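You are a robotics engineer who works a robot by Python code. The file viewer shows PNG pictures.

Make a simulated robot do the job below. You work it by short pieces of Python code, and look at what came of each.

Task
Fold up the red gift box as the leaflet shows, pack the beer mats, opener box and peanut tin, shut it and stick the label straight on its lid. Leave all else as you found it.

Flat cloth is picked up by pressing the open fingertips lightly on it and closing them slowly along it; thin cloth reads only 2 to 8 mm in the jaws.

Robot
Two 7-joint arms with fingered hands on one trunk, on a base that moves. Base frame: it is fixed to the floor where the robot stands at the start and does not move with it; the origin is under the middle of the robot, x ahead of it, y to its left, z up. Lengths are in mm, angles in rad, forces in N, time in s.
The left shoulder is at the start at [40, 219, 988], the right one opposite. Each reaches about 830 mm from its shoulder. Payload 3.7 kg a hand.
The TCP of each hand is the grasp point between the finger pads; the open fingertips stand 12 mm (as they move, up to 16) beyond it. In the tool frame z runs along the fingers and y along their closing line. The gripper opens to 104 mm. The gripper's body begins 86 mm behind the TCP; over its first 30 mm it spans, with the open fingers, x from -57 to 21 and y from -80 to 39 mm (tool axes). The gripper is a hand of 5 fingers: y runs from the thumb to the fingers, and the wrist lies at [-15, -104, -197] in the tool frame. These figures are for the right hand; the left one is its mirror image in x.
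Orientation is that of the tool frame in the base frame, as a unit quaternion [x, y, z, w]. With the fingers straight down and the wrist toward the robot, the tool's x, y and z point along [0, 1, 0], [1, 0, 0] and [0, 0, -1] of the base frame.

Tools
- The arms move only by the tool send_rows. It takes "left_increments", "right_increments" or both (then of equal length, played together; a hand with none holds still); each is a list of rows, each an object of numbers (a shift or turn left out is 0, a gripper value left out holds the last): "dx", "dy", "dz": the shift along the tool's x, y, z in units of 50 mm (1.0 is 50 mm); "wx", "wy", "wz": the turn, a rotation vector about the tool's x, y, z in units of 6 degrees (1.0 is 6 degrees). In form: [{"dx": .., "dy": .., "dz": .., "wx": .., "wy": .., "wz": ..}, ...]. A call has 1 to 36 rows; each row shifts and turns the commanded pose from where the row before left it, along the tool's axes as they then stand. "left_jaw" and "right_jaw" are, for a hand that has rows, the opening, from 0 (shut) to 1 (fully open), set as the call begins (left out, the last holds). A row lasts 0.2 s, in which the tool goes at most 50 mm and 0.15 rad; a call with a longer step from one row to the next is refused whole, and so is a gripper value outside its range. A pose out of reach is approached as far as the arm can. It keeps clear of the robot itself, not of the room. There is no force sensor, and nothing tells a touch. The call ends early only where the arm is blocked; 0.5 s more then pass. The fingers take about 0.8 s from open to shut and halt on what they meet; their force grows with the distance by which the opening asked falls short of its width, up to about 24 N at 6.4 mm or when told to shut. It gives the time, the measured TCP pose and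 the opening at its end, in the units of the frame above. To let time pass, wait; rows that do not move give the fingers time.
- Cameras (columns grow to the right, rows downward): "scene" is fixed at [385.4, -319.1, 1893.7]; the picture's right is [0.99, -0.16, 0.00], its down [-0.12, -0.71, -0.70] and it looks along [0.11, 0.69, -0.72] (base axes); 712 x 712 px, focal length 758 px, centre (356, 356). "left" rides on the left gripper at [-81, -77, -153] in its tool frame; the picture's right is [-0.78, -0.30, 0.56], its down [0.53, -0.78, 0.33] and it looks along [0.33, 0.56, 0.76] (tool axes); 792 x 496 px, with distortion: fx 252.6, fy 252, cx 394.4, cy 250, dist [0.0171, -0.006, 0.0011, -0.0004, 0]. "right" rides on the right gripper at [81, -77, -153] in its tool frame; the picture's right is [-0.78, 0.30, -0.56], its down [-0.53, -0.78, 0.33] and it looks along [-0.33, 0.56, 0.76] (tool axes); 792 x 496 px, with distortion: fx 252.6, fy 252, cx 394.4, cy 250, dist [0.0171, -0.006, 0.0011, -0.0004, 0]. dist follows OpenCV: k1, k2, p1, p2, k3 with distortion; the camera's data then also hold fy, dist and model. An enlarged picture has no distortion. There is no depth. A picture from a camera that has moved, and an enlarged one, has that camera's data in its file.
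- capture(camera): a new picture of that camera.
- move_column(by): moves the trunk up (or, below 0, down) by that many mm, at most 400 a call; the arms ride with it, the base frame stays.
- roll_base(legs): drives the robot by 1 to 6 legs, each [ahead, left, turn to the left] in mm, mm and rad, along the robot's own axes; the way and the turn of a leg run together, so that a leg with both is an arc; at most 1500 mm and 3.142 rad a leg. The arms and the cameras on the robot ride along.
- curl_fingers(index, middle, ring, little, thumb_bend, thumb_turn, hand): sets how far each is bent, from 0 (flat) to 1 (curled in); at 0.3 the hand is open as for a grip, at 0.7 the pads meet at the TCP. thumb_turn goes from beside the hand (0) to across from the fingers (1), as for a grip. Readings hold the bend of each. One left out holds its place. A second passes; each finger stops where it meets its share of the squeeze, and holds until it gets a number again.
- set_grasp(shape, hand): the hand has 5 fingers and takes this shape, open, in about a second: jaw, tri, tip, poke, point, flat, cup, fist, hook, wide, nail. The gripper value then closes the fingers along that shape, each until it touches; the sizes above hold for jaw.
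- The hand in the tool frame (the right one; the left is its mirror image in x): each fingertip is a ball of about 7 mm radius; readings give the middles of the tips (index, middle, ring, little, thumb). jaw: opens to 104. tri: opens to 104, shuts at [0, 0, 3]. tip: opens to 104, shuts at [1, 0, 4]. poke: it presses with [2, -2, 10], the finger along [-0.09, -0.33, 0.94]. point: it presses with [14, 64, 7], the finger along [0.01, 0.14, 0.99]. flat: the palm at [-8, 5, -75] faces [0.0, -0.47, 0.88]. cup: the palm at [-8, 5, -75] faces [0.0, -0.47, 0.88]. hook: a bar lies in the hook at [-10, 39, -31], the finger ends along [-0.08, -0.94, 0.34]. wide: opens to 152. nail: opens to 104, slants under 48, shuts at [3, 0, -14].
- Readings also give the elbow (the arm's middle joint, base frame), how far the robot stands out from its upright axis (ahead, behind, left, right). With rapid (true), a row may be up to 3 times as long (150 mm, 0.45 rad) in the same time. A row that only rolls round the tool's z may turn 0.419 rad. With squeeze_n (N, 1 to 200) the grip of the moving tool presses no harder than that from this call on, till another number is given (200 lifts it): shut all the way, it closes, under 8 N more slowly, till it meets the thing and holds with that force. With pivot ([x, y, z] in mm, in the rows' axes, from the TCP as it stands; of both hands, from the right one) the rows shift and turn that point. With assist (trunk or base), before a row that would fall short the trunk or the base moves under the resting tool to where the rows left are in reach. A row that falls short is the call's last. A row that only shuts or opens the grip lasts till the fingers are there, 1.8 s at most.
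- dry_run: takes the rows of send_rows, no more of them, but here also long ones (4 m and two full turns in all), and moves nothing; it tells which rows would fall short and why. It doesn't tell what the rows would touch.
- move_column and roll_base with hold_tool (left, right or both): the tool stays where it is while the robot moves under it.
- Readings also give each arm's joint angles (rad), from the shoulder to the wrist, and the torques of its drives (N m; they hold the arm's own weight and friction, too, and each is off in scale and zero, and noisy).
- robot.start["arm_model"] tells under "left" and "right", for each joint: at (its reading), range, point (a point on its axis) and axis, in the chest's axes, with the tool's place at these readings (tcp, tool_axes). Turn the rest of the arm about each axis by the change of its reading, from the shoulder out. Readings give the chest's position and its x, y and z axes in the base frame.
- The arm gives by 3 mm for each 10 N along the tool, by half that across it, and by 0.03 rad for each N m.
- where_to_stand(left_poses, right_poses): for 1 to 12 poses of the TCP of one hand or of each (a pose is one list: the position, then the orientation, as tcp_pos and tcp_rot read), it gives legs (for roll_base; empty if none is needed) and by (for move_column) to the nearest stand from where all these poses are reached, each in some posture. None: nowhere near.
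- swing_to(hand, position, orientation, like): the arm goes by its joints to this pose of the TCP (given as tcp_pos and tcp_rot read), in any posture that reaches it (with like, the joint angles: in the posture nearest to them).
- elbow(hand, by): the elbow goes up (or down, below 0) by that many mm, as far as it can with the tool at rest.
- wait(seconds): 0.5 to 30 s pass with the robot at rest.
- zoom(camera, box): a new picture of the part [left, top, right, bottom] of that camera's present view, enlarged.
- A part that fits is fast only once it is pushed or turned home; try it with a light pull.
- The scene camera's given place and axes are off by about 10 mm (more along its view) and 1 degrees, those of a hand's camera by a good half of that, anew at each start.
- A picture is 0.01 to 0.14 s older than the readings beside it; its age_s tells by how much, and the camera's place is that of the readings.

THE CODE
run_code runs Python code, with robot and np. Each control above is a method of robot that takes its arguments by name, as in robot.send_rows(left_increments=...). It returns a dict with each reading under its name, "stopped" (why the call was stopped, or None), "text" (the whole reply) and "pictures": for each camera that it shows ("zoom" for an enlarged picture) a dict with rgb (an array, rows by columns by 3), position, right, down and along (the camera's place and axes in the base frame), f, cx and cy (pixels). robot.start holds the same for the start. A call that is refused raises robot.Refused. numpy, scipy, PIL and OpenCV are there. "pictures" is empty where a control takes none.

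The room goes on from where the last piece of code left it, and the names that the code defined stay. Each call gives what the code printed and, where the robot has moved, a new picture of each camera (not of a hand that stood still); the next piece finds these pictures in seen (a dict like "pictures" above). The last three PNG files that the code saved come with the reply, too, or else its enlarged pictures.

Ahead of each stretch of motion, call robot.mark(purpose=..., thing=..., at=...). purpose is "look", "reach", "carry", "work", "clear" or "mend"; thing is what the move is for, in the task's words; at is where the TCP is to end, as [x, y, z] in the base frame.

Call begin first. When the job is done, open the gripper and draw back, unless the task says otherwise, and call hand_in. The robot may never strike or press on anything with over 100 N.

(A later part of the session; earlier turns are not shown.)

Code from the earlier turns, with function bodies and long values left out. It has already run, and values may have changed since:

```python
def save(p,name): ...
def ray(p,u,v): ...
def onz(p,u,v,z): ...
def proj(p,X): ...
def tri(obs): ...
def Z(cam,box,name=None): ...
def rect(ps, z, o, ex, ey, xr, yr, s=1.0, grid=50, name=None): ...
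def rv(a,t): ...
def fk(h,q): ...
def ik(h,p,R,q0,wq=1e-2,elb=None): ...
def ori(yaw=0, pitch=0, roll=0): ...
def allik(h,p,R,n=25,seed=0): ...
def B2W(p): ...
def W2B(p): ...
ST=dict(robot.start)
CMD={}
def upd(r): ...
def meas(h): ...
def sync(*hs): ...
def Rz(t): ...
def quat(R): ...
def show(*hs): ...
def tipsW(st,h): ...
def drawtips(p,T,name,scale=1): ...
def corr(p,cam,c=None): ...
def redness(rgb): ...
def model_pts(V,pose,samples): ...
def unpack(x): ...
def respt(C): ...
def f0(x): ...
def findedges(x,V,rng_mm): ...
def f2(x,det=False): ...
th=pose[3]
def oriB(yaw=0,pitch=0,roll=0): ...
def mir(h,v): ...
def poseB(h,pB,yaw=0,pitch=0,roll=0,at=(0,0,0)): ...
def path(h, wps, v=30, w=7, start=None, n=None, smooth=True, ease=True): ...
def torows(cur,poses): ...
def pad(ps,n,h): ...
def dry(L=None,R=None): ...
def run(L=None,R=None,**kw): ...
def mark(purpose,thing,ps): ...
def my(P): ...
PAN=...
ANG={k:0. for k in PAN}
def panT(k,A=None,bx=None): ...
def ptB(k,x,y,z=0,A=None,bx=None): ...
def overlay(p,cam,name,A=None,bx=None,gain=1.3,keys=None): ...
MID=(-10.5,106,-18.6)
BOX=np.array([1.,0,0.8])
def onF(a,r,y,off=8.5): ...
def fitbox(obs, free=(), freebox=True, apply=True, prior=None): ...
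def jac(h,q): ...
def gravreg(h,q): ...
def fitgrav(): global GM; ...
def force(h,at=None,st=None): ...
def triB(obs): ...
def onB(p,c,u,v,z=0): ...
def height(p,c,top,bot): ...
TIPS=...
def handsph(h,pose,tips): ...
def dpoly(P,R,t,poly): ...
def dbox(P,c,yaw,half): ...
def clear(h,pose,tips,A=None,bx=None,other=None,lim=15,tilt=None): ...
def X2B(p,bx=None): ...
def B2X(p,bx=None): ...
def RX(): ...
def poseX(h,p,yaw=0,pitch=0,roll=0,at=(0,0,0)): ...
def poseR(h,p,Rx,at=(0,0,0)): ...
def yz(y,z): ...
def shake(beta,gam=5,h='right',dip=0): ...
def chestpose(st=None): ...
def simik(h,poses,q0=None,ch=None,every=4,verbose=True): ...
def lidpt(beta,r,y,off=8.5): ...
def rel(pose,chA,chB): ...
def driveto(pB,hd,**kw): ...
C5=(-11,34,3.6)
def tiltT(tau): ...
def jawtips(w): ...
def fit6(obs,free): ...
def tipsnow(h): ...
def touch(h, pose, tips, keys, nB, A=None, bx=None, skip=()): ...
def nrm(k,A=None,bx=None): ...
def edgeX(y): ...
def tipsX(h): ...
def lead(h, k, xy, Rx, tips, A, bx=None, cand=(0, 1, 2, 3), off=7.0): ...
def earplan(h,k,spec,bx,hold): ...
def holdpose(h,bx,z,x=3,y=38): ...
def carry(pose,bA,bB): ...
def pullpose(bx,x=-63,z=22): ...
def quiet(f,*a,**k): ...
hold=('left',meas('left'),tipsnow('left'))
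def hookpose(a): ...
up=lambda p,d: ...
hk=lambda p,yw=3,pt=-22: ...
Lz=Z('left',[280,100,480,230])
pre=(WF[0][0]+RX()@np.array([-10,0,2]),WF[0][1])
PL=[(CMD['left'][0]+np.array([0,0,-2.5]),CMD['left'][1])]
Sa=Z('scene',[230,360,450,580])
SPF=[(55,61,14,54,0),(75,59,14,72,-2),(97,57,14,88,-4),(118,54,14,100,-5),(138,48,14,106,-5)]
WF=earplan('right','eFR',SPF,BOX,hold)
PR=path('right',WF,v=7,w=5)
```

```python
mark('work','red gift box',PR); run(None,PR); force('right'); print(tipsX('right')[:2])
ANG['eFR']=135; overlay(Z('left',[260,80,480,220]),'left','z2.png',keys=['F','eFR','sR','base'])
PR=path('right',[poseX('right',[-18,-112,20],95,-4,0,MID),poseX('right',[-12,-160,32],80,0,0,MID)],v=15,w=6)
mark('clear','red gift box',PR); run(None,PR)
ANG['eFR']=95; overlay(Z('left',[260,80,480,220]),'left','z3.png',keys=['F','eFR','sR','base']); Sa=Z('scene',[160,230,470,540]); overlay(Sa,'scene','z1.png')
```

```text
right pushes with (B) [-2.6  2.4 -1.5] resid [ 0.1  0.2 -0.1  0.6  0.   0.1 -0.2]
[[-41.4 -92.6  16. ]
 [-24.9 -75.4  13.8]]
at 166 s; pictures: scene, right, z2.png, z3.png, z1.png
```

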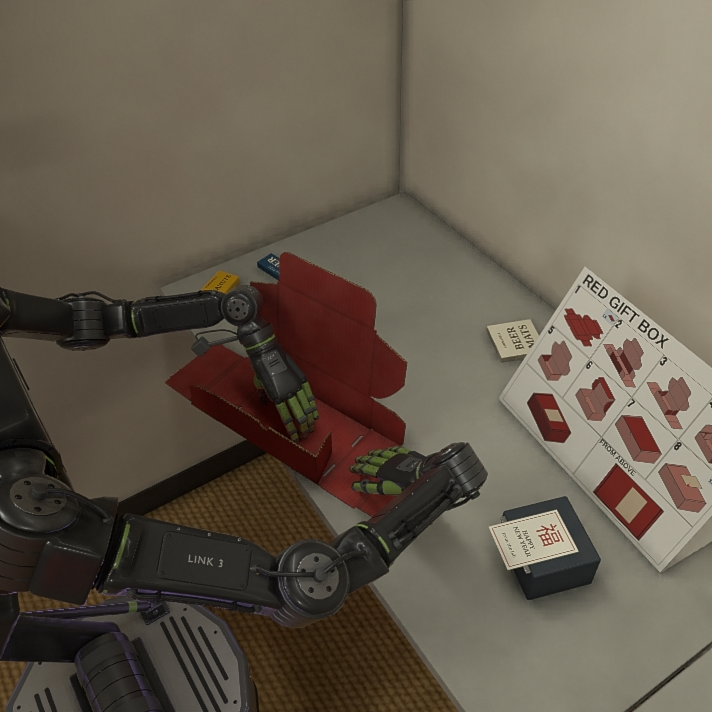

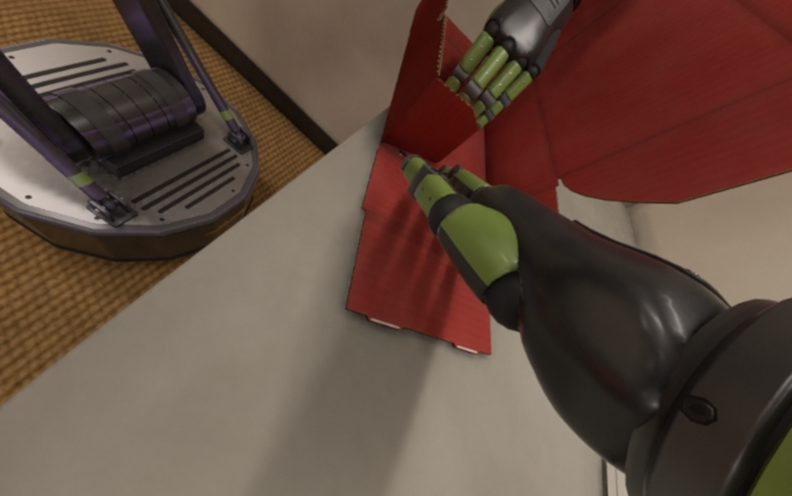

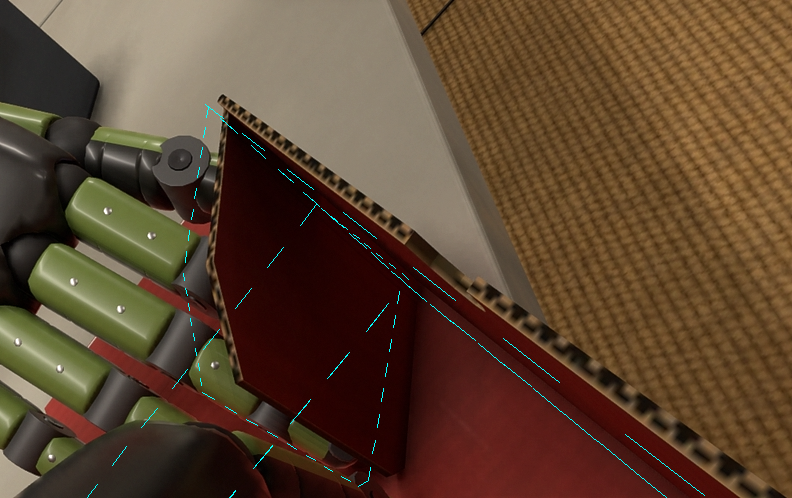

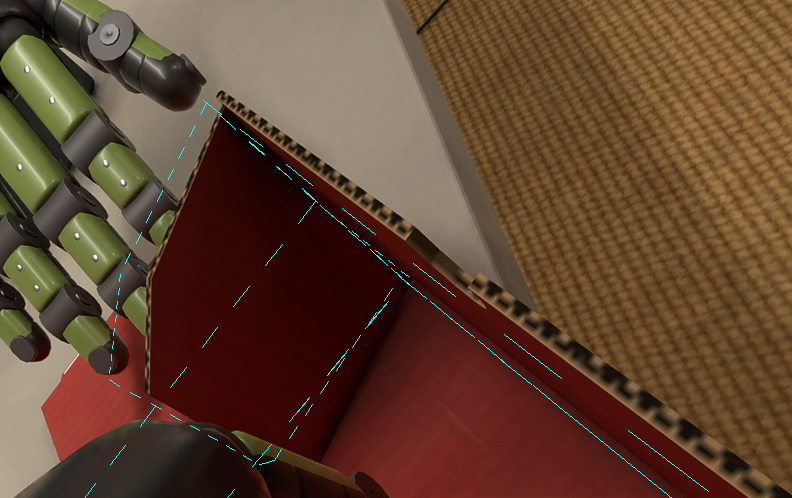

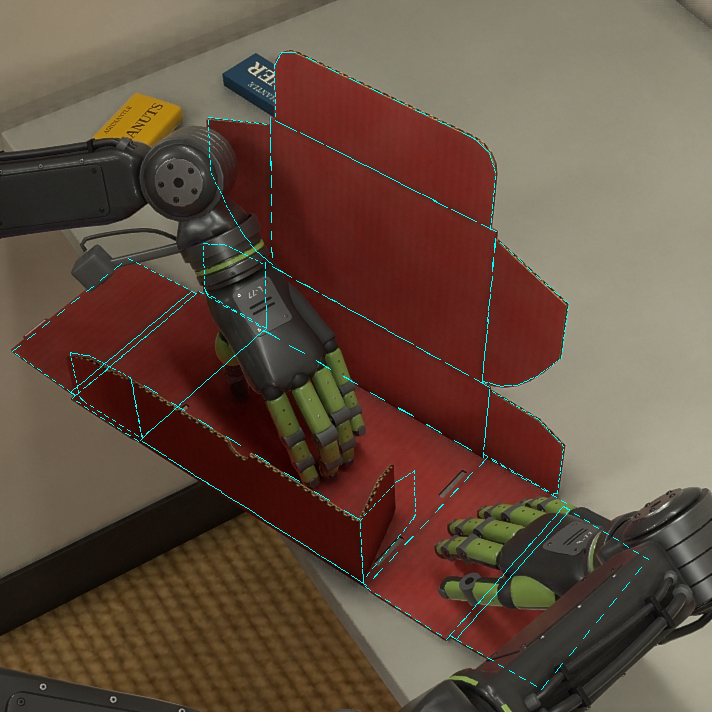

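```python
fitbox([(Sa,'scene','eFR',(-135.4,-188.4,0),(393,465)),(Sa,'scene','eFL',(-135.4,188.4,0),(70,353))],free=['F','eFR'],freebox=False)
hk=lambda p,yw=80,pt=-28: poseX('right',p,yw,pt,0,MID)
for a,y in[(108,-70),(76,-108)]:
    A=dict(ANG);A['eFR']=a; print(a,clear('right',hk([-14,y,48]),'flat',A,lim=14,other=('left',meas('left'),tipsnow('left'))))
PR=path('right',[hk([-12,-135,82],80,-15),hk([-14,-78,82],80,-26),(*hk([-14,-70,50]),12),(*hk([-12,-112,48]),7)],v=20,w=6)
print([clear('right',p,'flat',lim=5,other=('left',meas('left'),tipsnow('left'))) for p in PR]); simik('right',PR); dry(None,PR)
```

```text
box [-62.5 -53.2  15. ] {'F': np.float64(91.7), 'eFR': np.float64(109.1)} res [ 0.3 -1.3 -0.2 -0.1]
108 F/thumb:10 eFR/f1:4
76 F/thumb:13 eFR/f0:-6
['', '', '', '', '', '', '', '', '', '', 'eFR/f1:5', 'eFR/f1:3', 'eFR/f1:-2', 'eFR/f1:-8', 'eFR/tip0:-7', 'eFR/tip0:-1', '']
   0 [1.02, 0.55, -1.04, 0.93, 1.69, -1.41, -1.53] e0.0 elb [-298. -457.  269.] wr [ -10. -413.  227.]
   4 [1.15, 0.57, -1.14, 1.26, 1.51, -1.48, -1.14] e0.0 elb [-285. -464.  302.] wr [ -23. -334.  313.]
   8 [1.2, 0.44, -1.25, 1.38, 1.35, -1.54, -0.86] e0.0 elb [-262. -429.  306.] wr [ -43. -233.  323.]
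   12 [1.18, 0.44, -1.27, 1.36, 1.32, -1.51, -0.88] e0.0 elb [-263. -426.  300.] wr [ -42. -233.  305.]
   16 [1.18, 0.48, -1.26, 1.31, 1.34, -1.51, -0.96] e0.0 elb [-269. -439.  304.] wr [ -32. -266.  305.]
right 17 every row is in reach
right fingertips at the last pose, as now bent (base frame): [[440.0, 483.0, 841.0], [455.0, 500.0, 831.0], [476.0, 509.0, 839.0], [502.0, 509.0, 860.0], [429.0, 446.0, 879.0]]
at 168 s; pictures: scene
```

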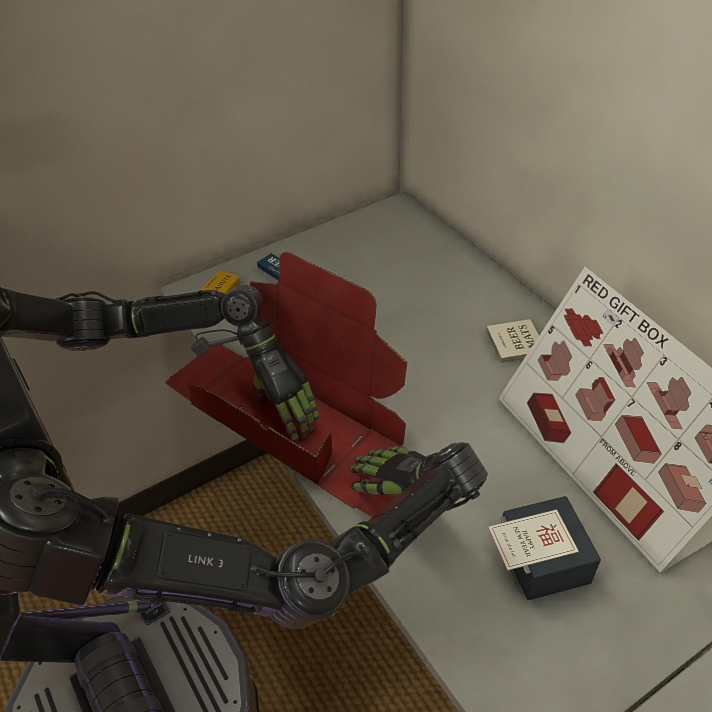

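```python
IDX=(11,94,-20.5); hk=lambda p,yw=80,pt=-28: poseX('right',p,yw,pt,0,IDX)
oth=('left',meas('left'),tipsnow('left'))
def scanY(a):
    A=dict(ANG);A['eFR']=a
    for y in range(-60,-150,-1):
        P,r,nm=handsph('right',hk([-14,y,52]),'flat'); d=dpoly(P,*panT('eFR',A),PAN['eFR'][3])-r-1
        if d.min()<0: return y,nm[d.argmin()]
print(scanY(109),scanY(75)); y0=scanY(109)[0]; y1=scanY(75)[0]
PR=path('right',[hk([-26,-140,88],80,-15),hk([-15,y0-2,88],80,-26),(*hk([-14,y0+5,54]),12),(*hk([-14,y1-2,52]),7)],v=20,w=6)
print([clear('right',p,'flat',lim=5,other=oth) for p in PR])
PR2=path('right',[(*hk([-14,y1+2,88],80,-24),14),poseX('right',[10,-215,80],78,-6,0,MID)],start=PR[-1],v=24,w=6)
dry(None,PR+PR2)
mark('mend','red gift box',PR); run(None,PR); 
ANG['eFR']=75; Sa=Z('scene',[260,380,420,540]); overlay(Sa,'scene','z1.png')
mark('clear','red gift box',PR2); run(None,PR2)
ANG['eFR']=90; Sa=Z('scene',[260,380,420,540]); overlay(Sa,'scene','z2.png')
```

```text
(-80, 'f0') (-115, 'f0')
['', '', '', '', '', '', '', '', '', '', '', 'eFR/f0:4', 'eFR/f0:2', 'eFR/f0:-3', 'eFR/tip0:-8', 'eFR/tip0:-5', '', '']
right 26 every row is in reach
right fingertips at the last pose, as now bent (base frame): [[528.0, 421.0, 870.0], [542.0, 441.0, 863.0], [565.0, 446.0, 869.0], [595.0, 439.0, 883.0], [522.0, 374.0, 896.0]]
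at 178 s; pictures: scene, right, z1.png, z2.png
```

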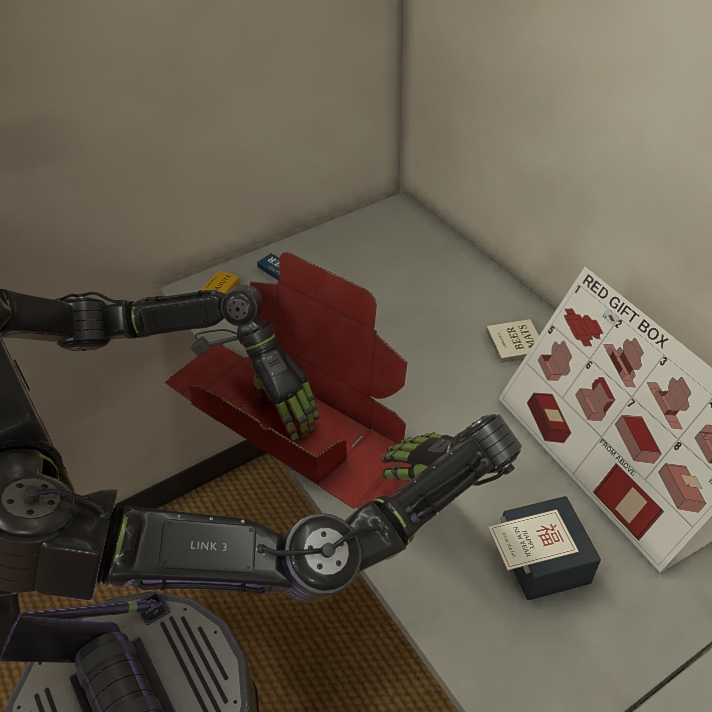

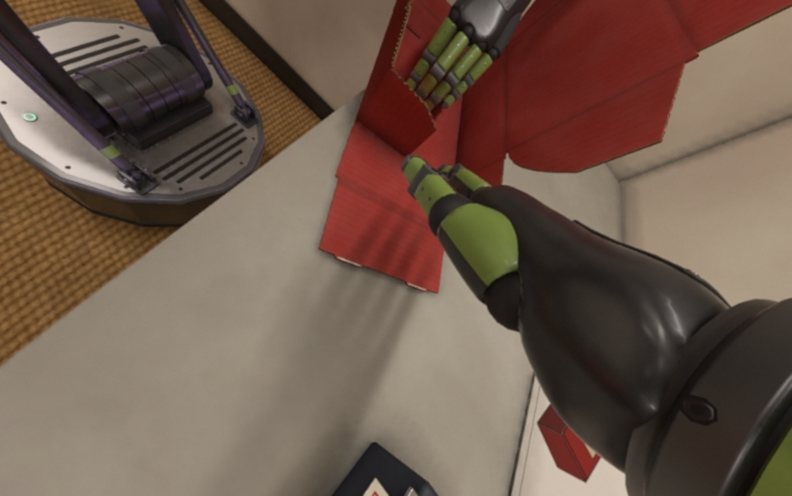

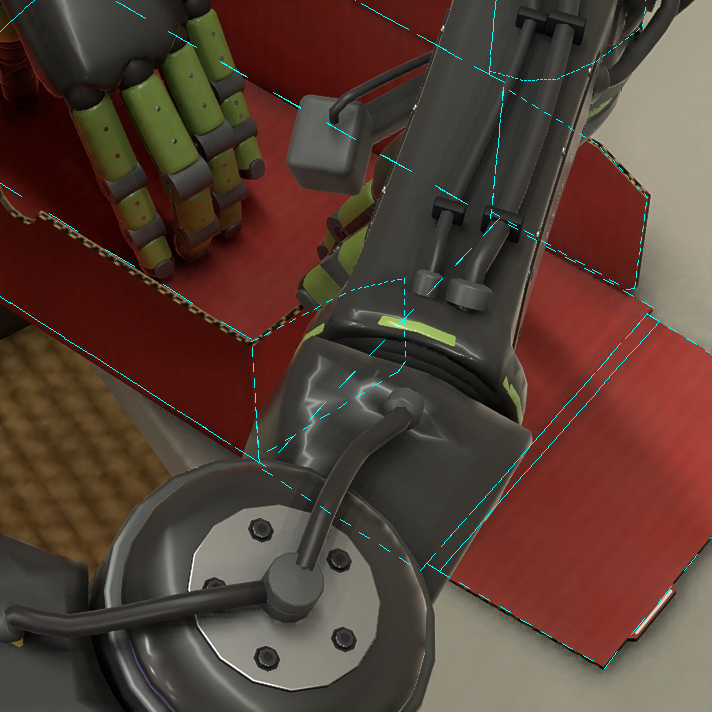

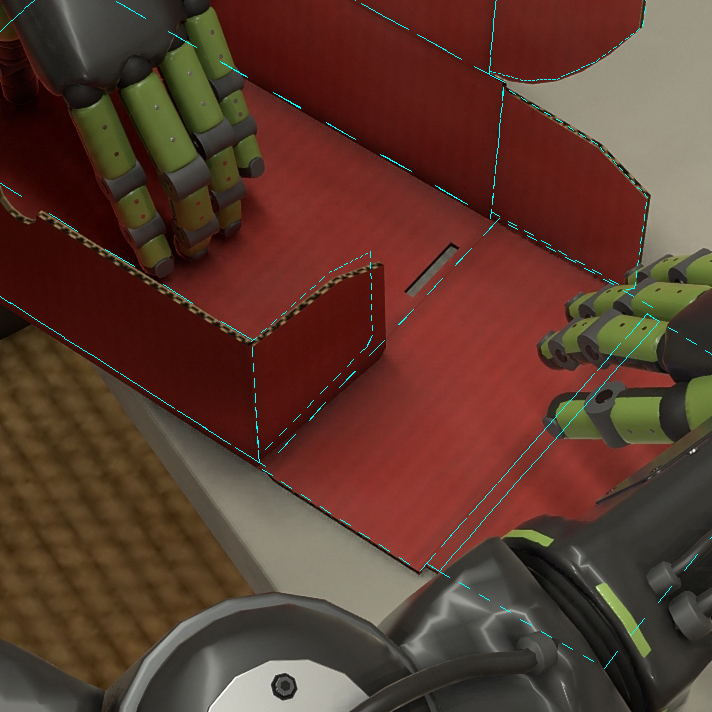

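```python
ANG['eFR']=84
standB=X2B([-458,0,0]); hd=th+np.radians(BOX[2]); chN=(np.r_[B2W(standB)[:2],1188.],Rz(hd))
SPB=[(0,64,14,92,-2),(15,64,14,92,-2),(35,63,14,92,-2),(55,61,14,90,-3),(78,59,14,82,-5),(100,57,14,72,-8),(119,55,14,64,-10)]
hold=('left',meas('left'),tipsnow('left')); WB=earplan('right','eBR',SPB,BOX,hold)
simik('right',[CMD['right']]+WB,ch=chN,every=1); simik('left',[CMD['left']],ch=chN)
robot.mark(purpose='reach',thing='red gift box',at=WB[0][0].round(1).tolist())
driveto(standB,hd,hold_tool='both'); show(); force('left',at=(0,0,3))
Sa=Z('scene',[160,230,470,540]); overlay(Sa,'scene','z1.png')
```

```text
0 tip0 on eBR at [  94. -185.] s=-1 | eBR/tip0:-1 sR/tip0:7 table/tip1:4 | hold: base/thumb:-2 table/thumb:-0
15 tip0 on eBR at [  90. -181.] s=-1 | eBR/tip0:-1 sR/tip0:7 table/tip1:6 | hold: base/thumb:-2 table/thumb:-0
35 tip0 on eBR at [  90. -180.] s=-1 | eBR/tip0:-1 sR/tip1:7 table/tip1:9 | hold: base/thumb:-2 table/thumb:-0
55 tip0 on eBR at [  90. -185.] s=-1 | eBR/tip0:-1 sR/tip1:9 | hold: base/thumb:-2 table/thumb:-0
78 tip1 on eBR at [  90. -170.] s=-1 | eBR/tip1:-1 | hold: base/thumb:-2 table/thumb:-0
100 tip1 on eBR at [  90. -173.] s=-1 | eFR/tip0:-8 eBR/tip1:-1 | hold: base/thumb:-2 table/thumb:-0
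119 tip1 on eBR at [  89. -174.] s=-1 | eFR/f0:-9 eBR/tip1:-1 | hold: base/thumb:-2 table/thumb:-0
   0 [0.86, 1.14, -1.03, 1.62, 1.75, -1.17, -1.07] e0.0 elb [-221. -616.  316.] wr [  17. -448.  280.]
   1 [1.06, 0.52, -1.07, 0.6, 1.76, -1.38, -1.71] e0.0 elb [-128. -446.  274.] wr [ 148. -382.  197.]
   2 [1.01, 0.6, -1.07, 0.79, 1.76, -1.35, -1.63] e0.0 elb [-139. -474.  269.] wr [ 132. -386.  199.]
   3 [0.96, 0.69, -1.07, 0.98, 1.76, -1.31, -1.53] e0.0 elb [-152. -500.  265.] wr [ 110. -384.  202.]
   4 [0.9, 0.77, -1.08, 1.2, 1.73, -1.24, -1.38] e0.0 elb [-167. -527.  265.] wr [  80. -379.  208.]
   5 [0.84, 0.89, -1.09, 1.5, 1.63, -1.1, -1.06] e0.0 elb [-189. -561.  270.] wr [  27. -369.  217.]
   6 [0.81, 0.93, -1.11, 1.71, 1.42, -1.04, -0.65] e0.0 elb [-197. -570.  270.] wr [ -17. -342.  228.]
   7 [0.79, 0.9, -1.12, 1.81, 1.23, -1.05, -0.34] e0.0 elb [-195. -563.  263.] wr [ -43. -313.  233.]
   0 [0.71, 0.3, -0.82, 1.31, 1.29, -1.44, -1.23] e0.0 elb [-338.  180.  184.] wr [-62.  82. 196.]
base at B [-498.1 -169.7] 15.061501790568586
left tcpB [-75.2 -23.4  11. ] err [ 4.2 -1.5 12.5] rot err [-1.4 -0.8  0.2] w 94.0 bend [0.3, 0.3, 0.3, 0.3, 0.38, 0.97]
   q [0.719, 0.304, -0.806, 1.34, 1.309, -1.435, -1.216] elbowB [-339.3  186.8  186.1] tq [3.99, 1.81, -0.2, -0.44, -1.55, -0.62, -0.08]
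   tipsB [[-82.7, -83.0, 9.3], [-65.8, -83.5, 8.6], [-49.2, -83.6, 13.0], [-33.5, -80.9, 31.9], [-74.6, 32.8, 8.2]]
right tcpB [  -2.8 -363.7   71.7] err [-0.7  2.4 -0.9] rot err [ 0.1 -0.1  0.4] w 95.9 bend [0.01, 0.0, 0.0, 0.01, 0.7, 0.0]
   q [0.813, 1.14, -0.981, 1.63, 1.742, -1.175, -1.07] elbowB [-223.2 -613.8  315.3] tq [11.42, 7.62, 6.77, 2.01, 0.6, 0.38, -0.2]
   tipsB [[-20.4, -267.1, 86.6], [1.7, -256.8, 80.0], [25.5, -261.8, 85.1], [47.1, -282.6, 99.8], [-47.1, -305.9, 112.6]]
t 181.3 base [61.6, 278.7, 0.761] chest [58.3, 275.6, 1188.8]
left pushes with (B) [ -1.    0.4 -22.7] resid [-0.6 -1.1  0.7  0.4 -0.3 -0.1  0. ]
at 182 s; pictures: scene, z1.png
```

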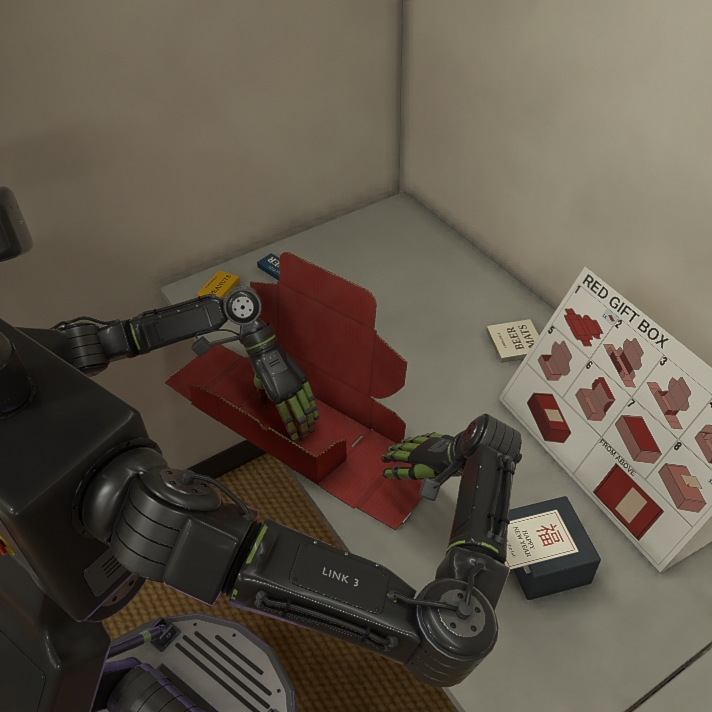

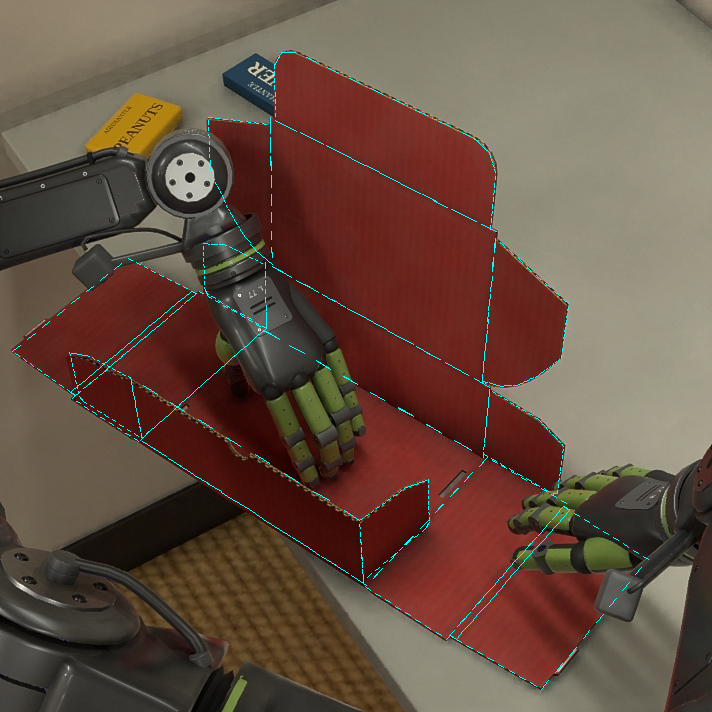

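```python
SPB=[(0,62,15,90,-2),(15,63,15,92,-2),(35,62,15,93,-3),(55,58,16,92,-5),(76,52,22,86,-10),(98,46,32,78,-17),(119,43,40,72,-22)]
WB=earplan('right','eBR',SPB,BOX,hold)
preB=(WB[0][0]+RX()@np.array([12,-34,4]),WB[0][1]); pre2=(WB[0][0]+RX()@np.array([9,-2,1]),WB[0][1])
PR0=path('right',[preB,(*pre2,12),(*WB[0],6)],v=24,w=6); PR=path('right',WB[1:],start=WB[0],v=5.5,w=4)
print([clear('right',p,'flat',lim=6) for p in PR0]); simik('right',PR0+PR,every=6); dry(None,PR0+PR)
```

```text
0 f0 on eBR at [ 102. -192.] s=-2 | eBR/f0:-2 sR/tip0:8 table/tip1:5 | hold: base/thumb:-2 table/thumb:-0
15 tip0 on eBR at [  91. -180.] s=-1 | eBR/tip0:-1 sR/tip0:7 table/tip1:7 | hold: base/thumb:-2 table/thumb:-0
35 tip0 on eBR at [  91. -179.] s=-1 | eBR/tip0:-1 sR/tip1:8 table/tip1:9 | hold: base/thumb:-2 table/thumb:-0
55 tip0 on eBR at [  92. -183.] s=-1 | eBR/tip0:-0 | hold: base/thumb:-2 table/thumb:-0
76 tip1 on eBR at [  98. -164.] s=-1 | eBR/tip1:-1 | hold: base/thumb:-2 table/thumb:-0
98 tip1 on eBR at [ 107. -163.] s=-1 | eFR/tip0:4 eBR/tip1:-1 | hold: base/thumb:-2 table/thumb:-0
119 tip1 on eBR at [ 112. -168.] s=-1 | eFR/f0:7 eBR/tip1:-1 | hold: base/thumb:-2 table/thumb:-0
['', '', '', '', '', '', '', '', '', 'table/tip1:6', 'eBR/f0:1 table/tip1:5', 'eBR/f0:-2 table/tip1:5']
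   0 [0.84, 1.08, -0.99, 1.53, 1.74, -1.21, -1.12] e0.0 elb [-210. -603.  304.] wr [  36. -447.  271.]
   6 [1.09, 0.5, -1.03, 0.44, 1.73, -1.43, -1.8] e0.0 elb [-119. -437.  284.] wr [ 162. -412.  202.]
   12 [1.01, 0.58, -1.03, 0.74, 1.73, -1.35, -1.63] e0.0 elb [-134. -464.  268.] wr [ 140. -383.  199.]
   18 [0.95, 0.69, -1.04, 1.0, 1.72, -1.33, -1.52] e0.0 elb [-150. -499.  264.] wr [ 112. -379.  207.]
   24 [0.91, 0.78, -1.06, 1.26, 1.66, -1.27, -1.3] e0.0 elb [-164. -527.  267.] wr [  76. -364.  221.]
   30 [0.91, 0.85, -1.1, 1.5, 1.53, -1.23, -1.0] e0.0 elb [-171. -545.  276.] wr [  39. -343.  245.]
   36 [0.96, 0.84, -1.14, 1.65, 1.38, -1.28, -0.66] e0.0 elb [-164. -540.  283.] wr [  12. -306.  271.]
   42 [1.0, 0.78, -1.17, 1.72, 1.28, -1.37, -0.41] e0.0 elb [-153. -524.  284.] wr [  -8. -268.  287.]
right 43 every row is in reach
right fingertips at the last pose, as now bent (base frame): [[459.0, 526.0, 835.0], [477.0, 542.0, 826.0], [499.0, 547.0, 834.0], [526.0, 541.0, 854.0], [445.0, 487.0, 871.0]]
at 182 s; pictures: scene, left
```

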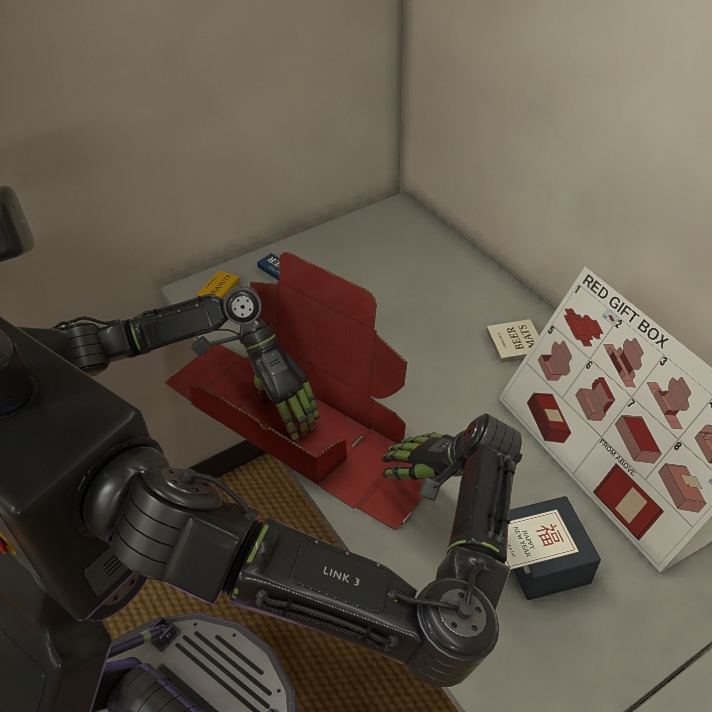

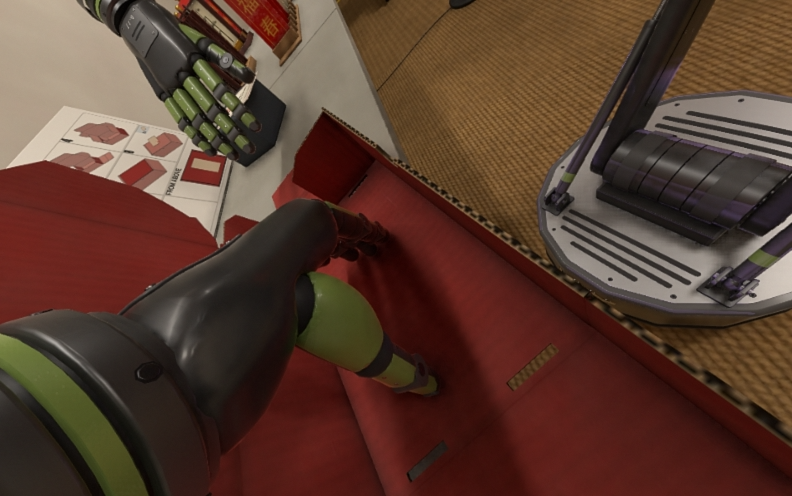

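```python
mark('reach','red gift box',PR0); run(None,PR0)
PRa=path('right',WB[1:3],v=5,w=4); mark('work','red gift box',PRa); run(None,PRa); force('right'); print(tipsX('right')[:2])
ANG['eBR']=33; Sa=Z('scene',[260,300,480,520]); overlay(Sa,'scene','z1.png')
```

```text
right pushes with (B) [-0.4 -1.5  0.6] resid [ 0.6  0.1 -0.3  0.6 -0.1  0.2 -0.2]
[[  47.1 -168.5   23.3]
 [  68.5 -157.1   17.5]]
at 188 s; pictures: scene, right, left, z1.png
```

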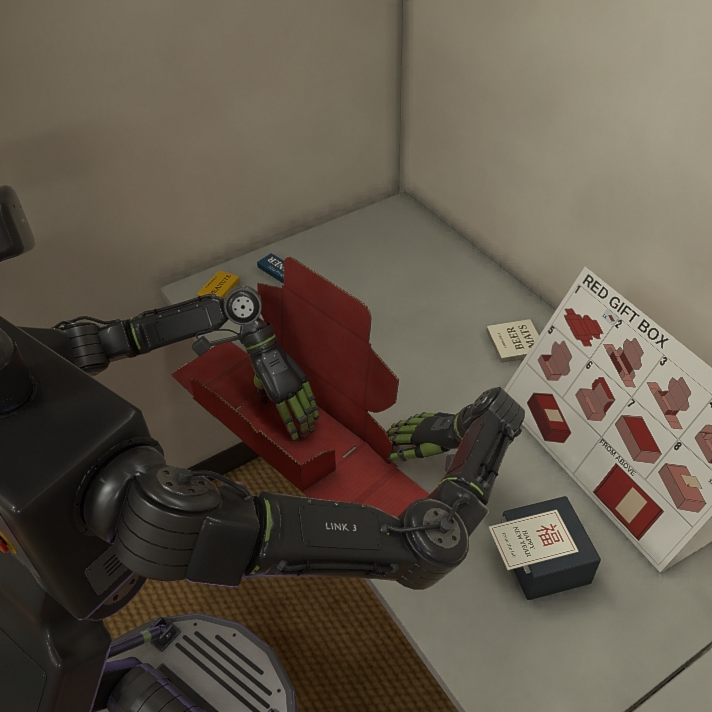

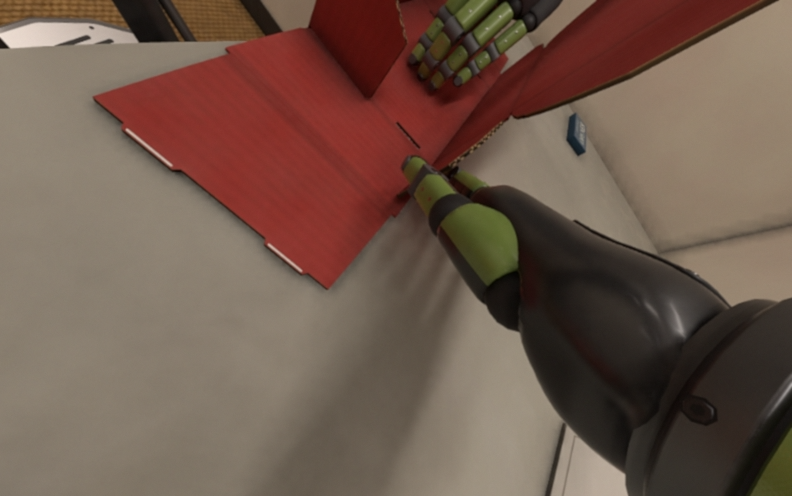

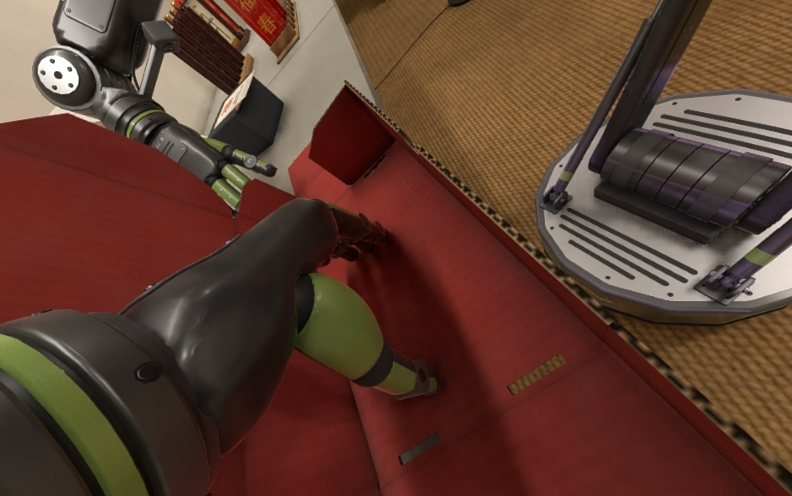

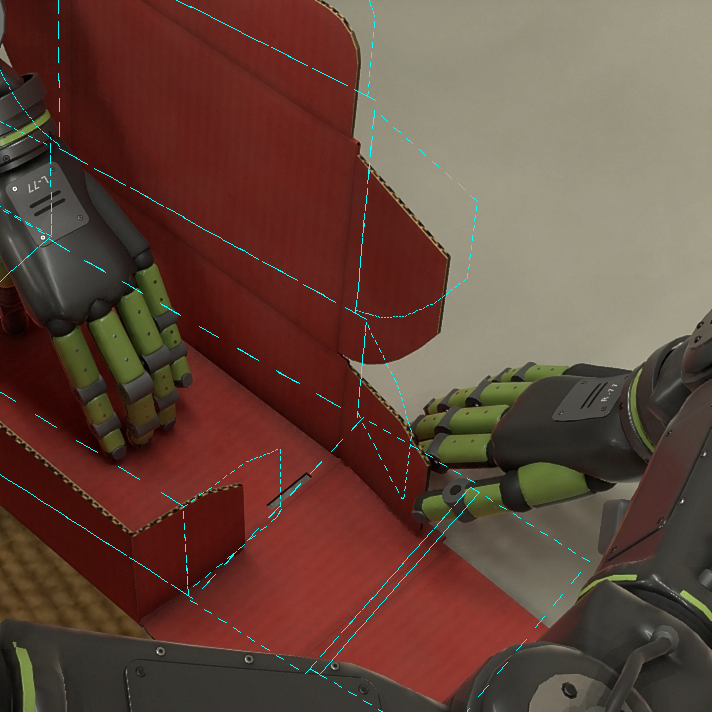

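```python
print(TIPS, MID, IDX, C5)
S0=robot.capture(camera='scene')['pictures']['scene']
from PIL import Image
Image.fromarray(S0['rgb']).save('/tmp/s0.png')
```

```text
{'flat': [[11, 94, -20.5], [-10.5, 106, -18.6], [-33, 98, -24], [-55, 73, -33], [41, 56, -47]], 'jaw': [[6, 59, 3], [-11, 59, 4], [-28, 60, 0], [-43, 57, -19], [0, -60, 2]], 'shut': [[6, 7, 4], [-11, 7, 4], [-27, 8, 0], [-42, 10, -12], [0, -8, 3]], 'c5': [[6.1, 33.4, 3.5], [-10.9, 34.0, 3.6], [-28.0, 34.4, -0.6], [-47.7, 34.3, -12.4], [40.7, 55.8, -46.6]]} (-10.5, 106, -18.6) (11, 94, -20.5) (-11, 34, 3.6)
at 190 s; pictures: s0.png
```

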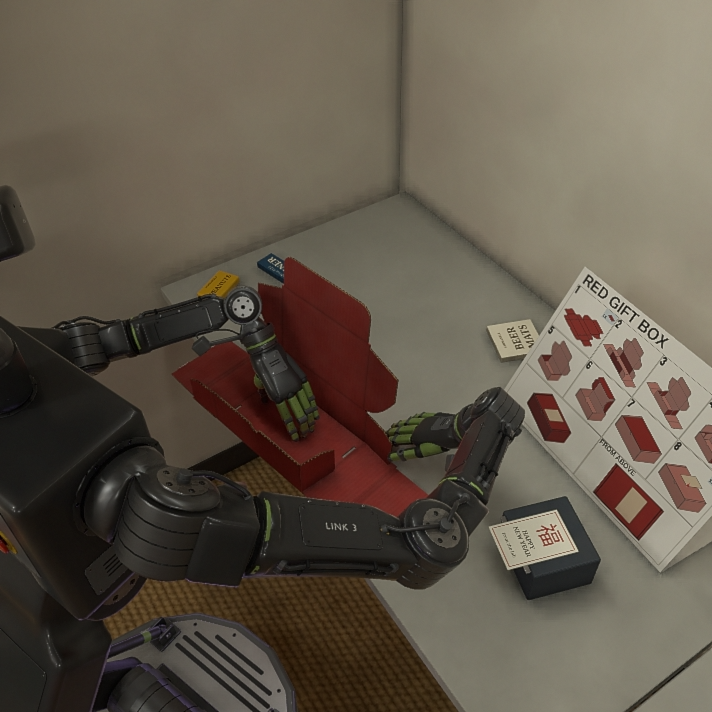

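```python
Sb=Z('scene',[160,240,460,540],'/tmp/a.png')
Rc=robot.capture(camera='right')['pictures']['right']; Lc=robot.capture(camera='left')['pictures']['left']
fitbox([(Sa,'scene','dR',(272,-176.2),(449,258)),(Sa,'scene','lid',(302.5,-109),(359,143)),(Rc,'right','iR',(-70.5,-277.6),(94,98)),(Rc,'right','iR',(70.5,-277.6),(327,289))],free=['B'])
overlay(Sb,'scene','/tmp/a.png'); overlay(Rc,'right','/tmp/b.png'); overlay(Lc,'left','/tmp/c.png')
```

```text
box [-75.8 -57.2   7.7] {'B': np.float64(83.3)} res [ 0.9 -0.4 -0.4  1.   0.  -0.4  0.5 -0.2]
at 192 s; pictures: a.png, b.png, c.png
```

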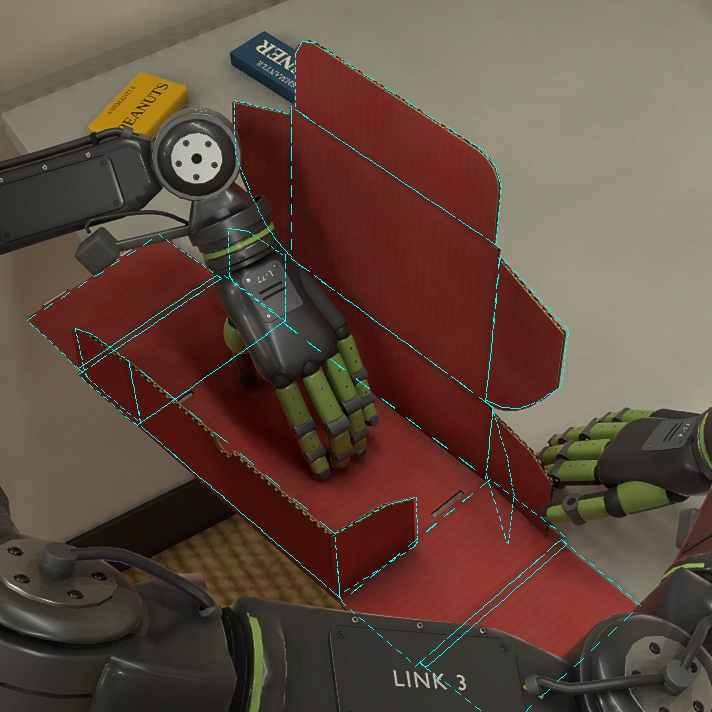

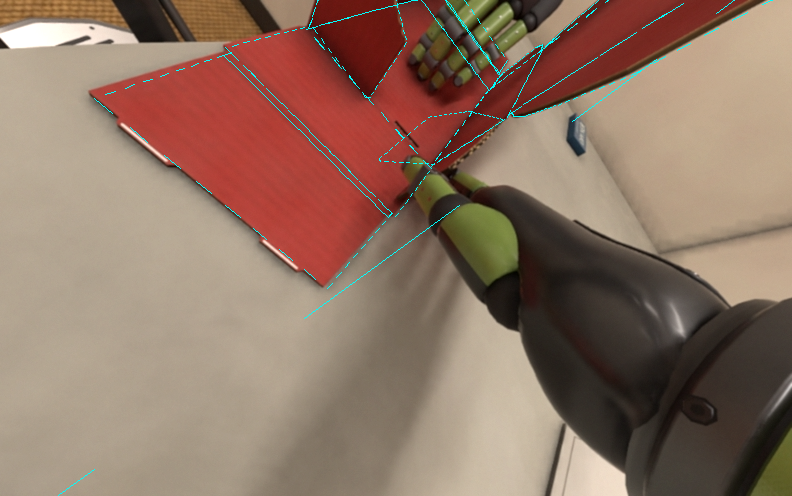

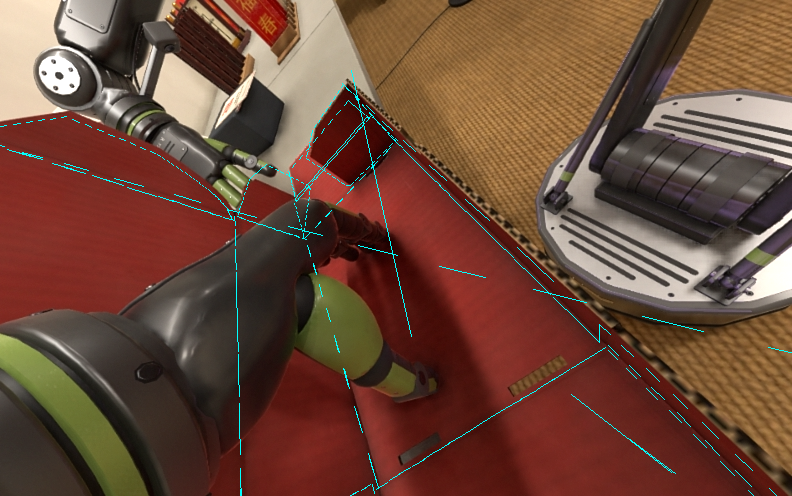

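```python
fitbox([(Sb,'scene','eBR',(135.2,-188.4),(551,482))],free=['eBR'],freebox=False)
upd(robot.capture(camera='scene')) if False else None
print('R',tipsX('right').round(1)); print('L',tipsX('left').round(1))
show(); force('left'); force('right')
Zr=Z('right',[340,70,540,220],'/tmp/a.png'); Zs=Z('scene',[350,390,450,490],'/tmp/b.png')
overlay(Zs,'scene','/tmp/b.png',keys=['eBR','sR','B','base'],gain=1.8)
```

```text
box [-75.8 -57.2   7.7] {'eBR': np.float64(7.7)} res [0.7 1.3]
R [[  82.1 -158.9   23.3]
 [ 101.7 -144.9   17.5]
 [ 126.  -147.1   22.4]
 [ 150.1 -165.8   35.9]
 [  59.7 -201.4   47.4]]
L [[-10.4 -24.4   8.9]
 [  6.8 -26.8   8.6]
 [ 22.8 -29.5  12.6]
 [ 38.7 -29.   31.5]
 [ 12.9  89.1   8.6]]
left tcpB [-75.4 -23.2  10.9] err [ 4.  -1.2 12.4] rot err [-1.2 -0.8  0.2] w 94.0 bend [0.3, 0.3, 0.3, 0.3, 0.38, 0.97]
   q [0.717, 0.305, -0.806, 1.351, 1.304, -1.438, -1.208] elbowB [-339.   185.2  185. ] tq [12.79, -0.45, 4.77, 3.91, 0.65, 0.42, 0.04]
   tipsB [[-82.9, -82.8, 8.9], [-65.5, -82.9, 8.6], [-49.4, -83.4, 12.6], [-33.7, -80.8, 31.5], [-74.9, 32.8, 8.6]]
right tcpB [  67.2 -291.1    3.4] err [-1.7  3.1 -0.5] rot err [ 0.3 -0.2  0.3] w 95.9 bend [0.01, 0.0, 0.0, 0.01, 0.7, 0.0]
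   q [0.939, 0.689, -1.037, 1.019, 1.721, -1.326, -1.517] elbowB [-154.5 -499.2  265.3] tq [15.96, 4.76, 5.29, 3.15, 0.88, -0.04, -0.19]
   tipsB [[26.6, -203.7, 23.3], [44.3, -187.2, 17.5], [68.7, -186.2, 22.4], [95.0, -201.5, 35.9], [10.1, -248.9, 47.4]]
t 187.5 base [61.6, 278.6, 0.761] chest [61.4, 277.0, 1189.3]
left pushes with (B) [ 0.8 -0.3 -2.8] resid [-0.6 -0.3  0.6 -0.1 -0.  -0.  -0. ]
right pushes with (B) [-0.4 -1.5  0.6] resid [ 0.6  0.1 -0.3  0.6 -0.1  0.2 -0.2]
at 195 s; pictures: a.png, b.png
```

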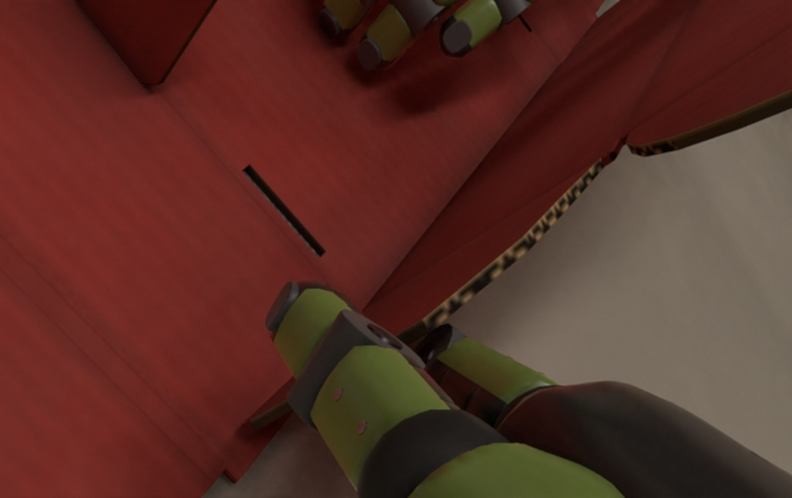

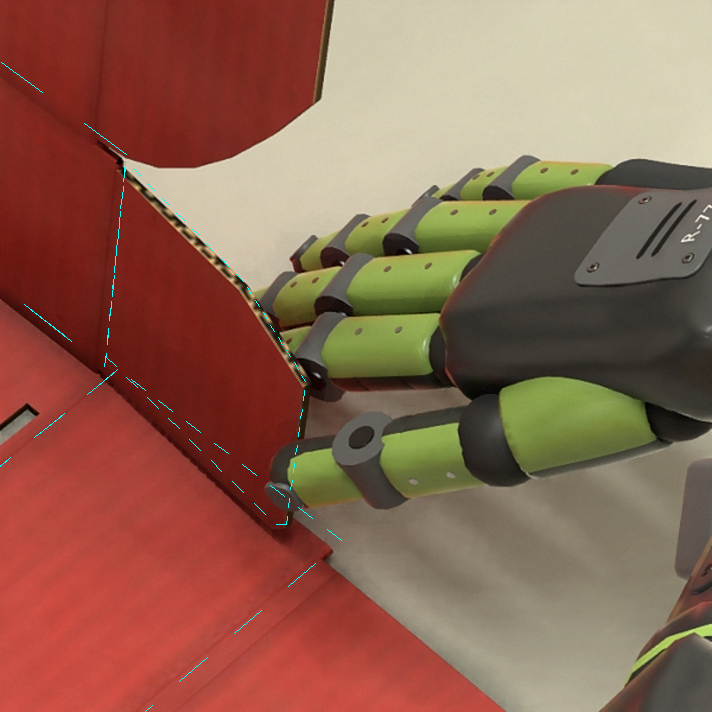

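```python
r=robot.capture(camera='left'); print([k for k in r.keys()]); print(r['text'][:1500])
print(ST['text'] if 'text' in ST else ST.keys())
```

```text
['stopped', 'text', 'taken', 'pictures']
taken
time: 0.0
left_tcp_pos: [155.0, 568.3, 950.1]
left_tcp_rot: [0.707, 0.707, -0.002, 0.0]
left_width: 103.6
left_shape: jaw
left_bend: [0.3, 0.3, 0.3, 0.3, 0.3, 0.97]
left_fingertips: [[-5.8, 57.7, 2.7], [11.6, 58.4, 3.3], [28.2, 60.3, -0.4], [42.3, 56.7, -19.4], [0.4, -59.2, 1.5]]
left_joint angles: [1.637, 2.311, -1.021, 1.861, 1.96, -1.555, -0.347]
left_joint torques: [-4.14, -1.0, 6.75, -0.52, 0.38, 0.82, 0.11]
left_elbow: [-159.1, 468.6, 984.3]
right_tcp_pos: [481.2, 50.9, 1011.6]
right_tcp_rot: [0.708, 0.706, -0.001, 0.001]
right_width: 103.7
right_shape: jaw
right_bend: [0.3, 0.3, 0.3, 0.3, 0.3, 0.97]
right_fingertips: [[5.4, 58.4, 2.5], [-11.1, 59.2, 4.2], [-27.3, 59.2, 0.2], [-43.3, 57.2, -18.8], [0.4, -58.9, 2.1]]
right_joint angles: [1.955, 0.129, -1.319, 1.492, -1.852, 1.758, -1.836]
right_joint torques: [16.03, 2.03, 6.08, -0.9, -0.64, -0.22, -0.2]
right_elbow: [330.8, -241.2, 1109.0]
trunk travel left (down, up): [-225.0, 246.0]
robot x, y, heading: [2.3, -1.8, 0.001]
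stands out: [558.0, 429.0, 632.0, 303.0]
chest position: [-0.7, 2.5, 987.7]
chest axes: [[1.0, 0.0, 0.0005], [0.0, 1.0, -0.0024], [-0.0005, 0.0024, 1.0]]
at 195 s; pictures: none, as the robot has not moved
```

```python
r=upd(robot.wait(seconds=0.5)); print(r['text']); show('left'); force('left'); force('left',at=(0,0,0)); print(W2B(CMD['left'][0]))
```

```text
time: 195.1
left_tcp_pos: [363.1, 609.5, 793.1]
left_tcp_rot: [0.972, 0.235, 0.01, 0.011]
left_width: 94.6
left_shape: jaw
left_bend: [0.3, 0.3, 0.3, 0.3, 0.38, 0.97]
left_fingertips: [[-6.1, 59.7, 3.1], [11.3, 59.4, 3.6], [27.5, 59.6, -0.1], [43.4, 57.0, -18.9], [-0.1, -57.5, 1.6]]
left_joint angles: [0.716, 0.307, -0.803, 1.351, 1.309, -1.436, -1.213]
left_joint torques: [11.8, 0.08, 4.63, 3.98, 0.66, 0.3, 0.06]
left_elbow: [30.3, 668.8, 965.8]
right_tcp_pos: [616.3, 442.3, 785.3]
right_tcp_rot: [-0.397, 0.917, -0.021, 0.012]
right_width: 95.9
right_shape: flat
right_bend: [0.0, 0.0, 0.0, 0.01, 0.7, 0.0]
right_fingertips: [[12.4, 96.1, -24.7], [-10.9, 105.0, -19.1], [-34.4, 98.1, -23.5], [-54.7, 74.7, -35.8], [40.7, 55.8, -46.9]]
right_joint angles: [0.941, 0.689, -1.037, 1.018, 1.721, -1.326, -1.517]
right_joint torques: [16.1, 4.46, 5.39, 3.79, 0.91, -0.03, -0.17]
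right_elbow: [520.9, 153.4, 1047.4]
trunk travel left (down, up): [-427.0, 45.0]
robot x, y, heading: [61.6, 278.7, 0.761]
stands out: [579.0, 324.0, 379.0, 483.0]
chest position: [61.4, 277.3, 1189.3]
chest axes: [[0.7232, 0.6907, -0.0026], [-0.6907, 0.7232, 0.0008], [0.0024, 0.0012, 1.0]]
left tcpB [-75.2 -23.1  11. ] err [ 4.2 -1.1 12.5] rot err [-1.5 -0.8  0.2] w 94.6 bend [0.3, 0.3, 0.3, 0.3, 0.38, 0.97]
   q [0.716, 0.307, -0.803, 1.351, 1.309, -1.436, -1.213] elbowB [-339.2  188.   183.7] tq [11.8, 0.08, 4.63, 3.98, 0.66, 0.3, 0.06]
   tipsB [[-82.6, -82.7, 9.4], [-65.2, -82.8, 9.1], [-49.1, -83.3, 13.1], [-33.4, -80.6, 32.0], [-73.9, 34.3, 7.9]]
t 195.1 base [61.6, 278.7, 0.761] chest [61.4, 277.3, 1189.3]
left pushes with (B) [ 0.3 -0.3 -3.3] resid [-1.1  0.1  0.8  0.1  0.   0.   0. ]
left pushes with (B) [ 0.1  0.2 -3.7] resid [-0.9 -0.1  0.8  0.2 -0.1  0.   0. ]
[-79.4 -22.   -1.5]
at 195 s; pictures: scene
```

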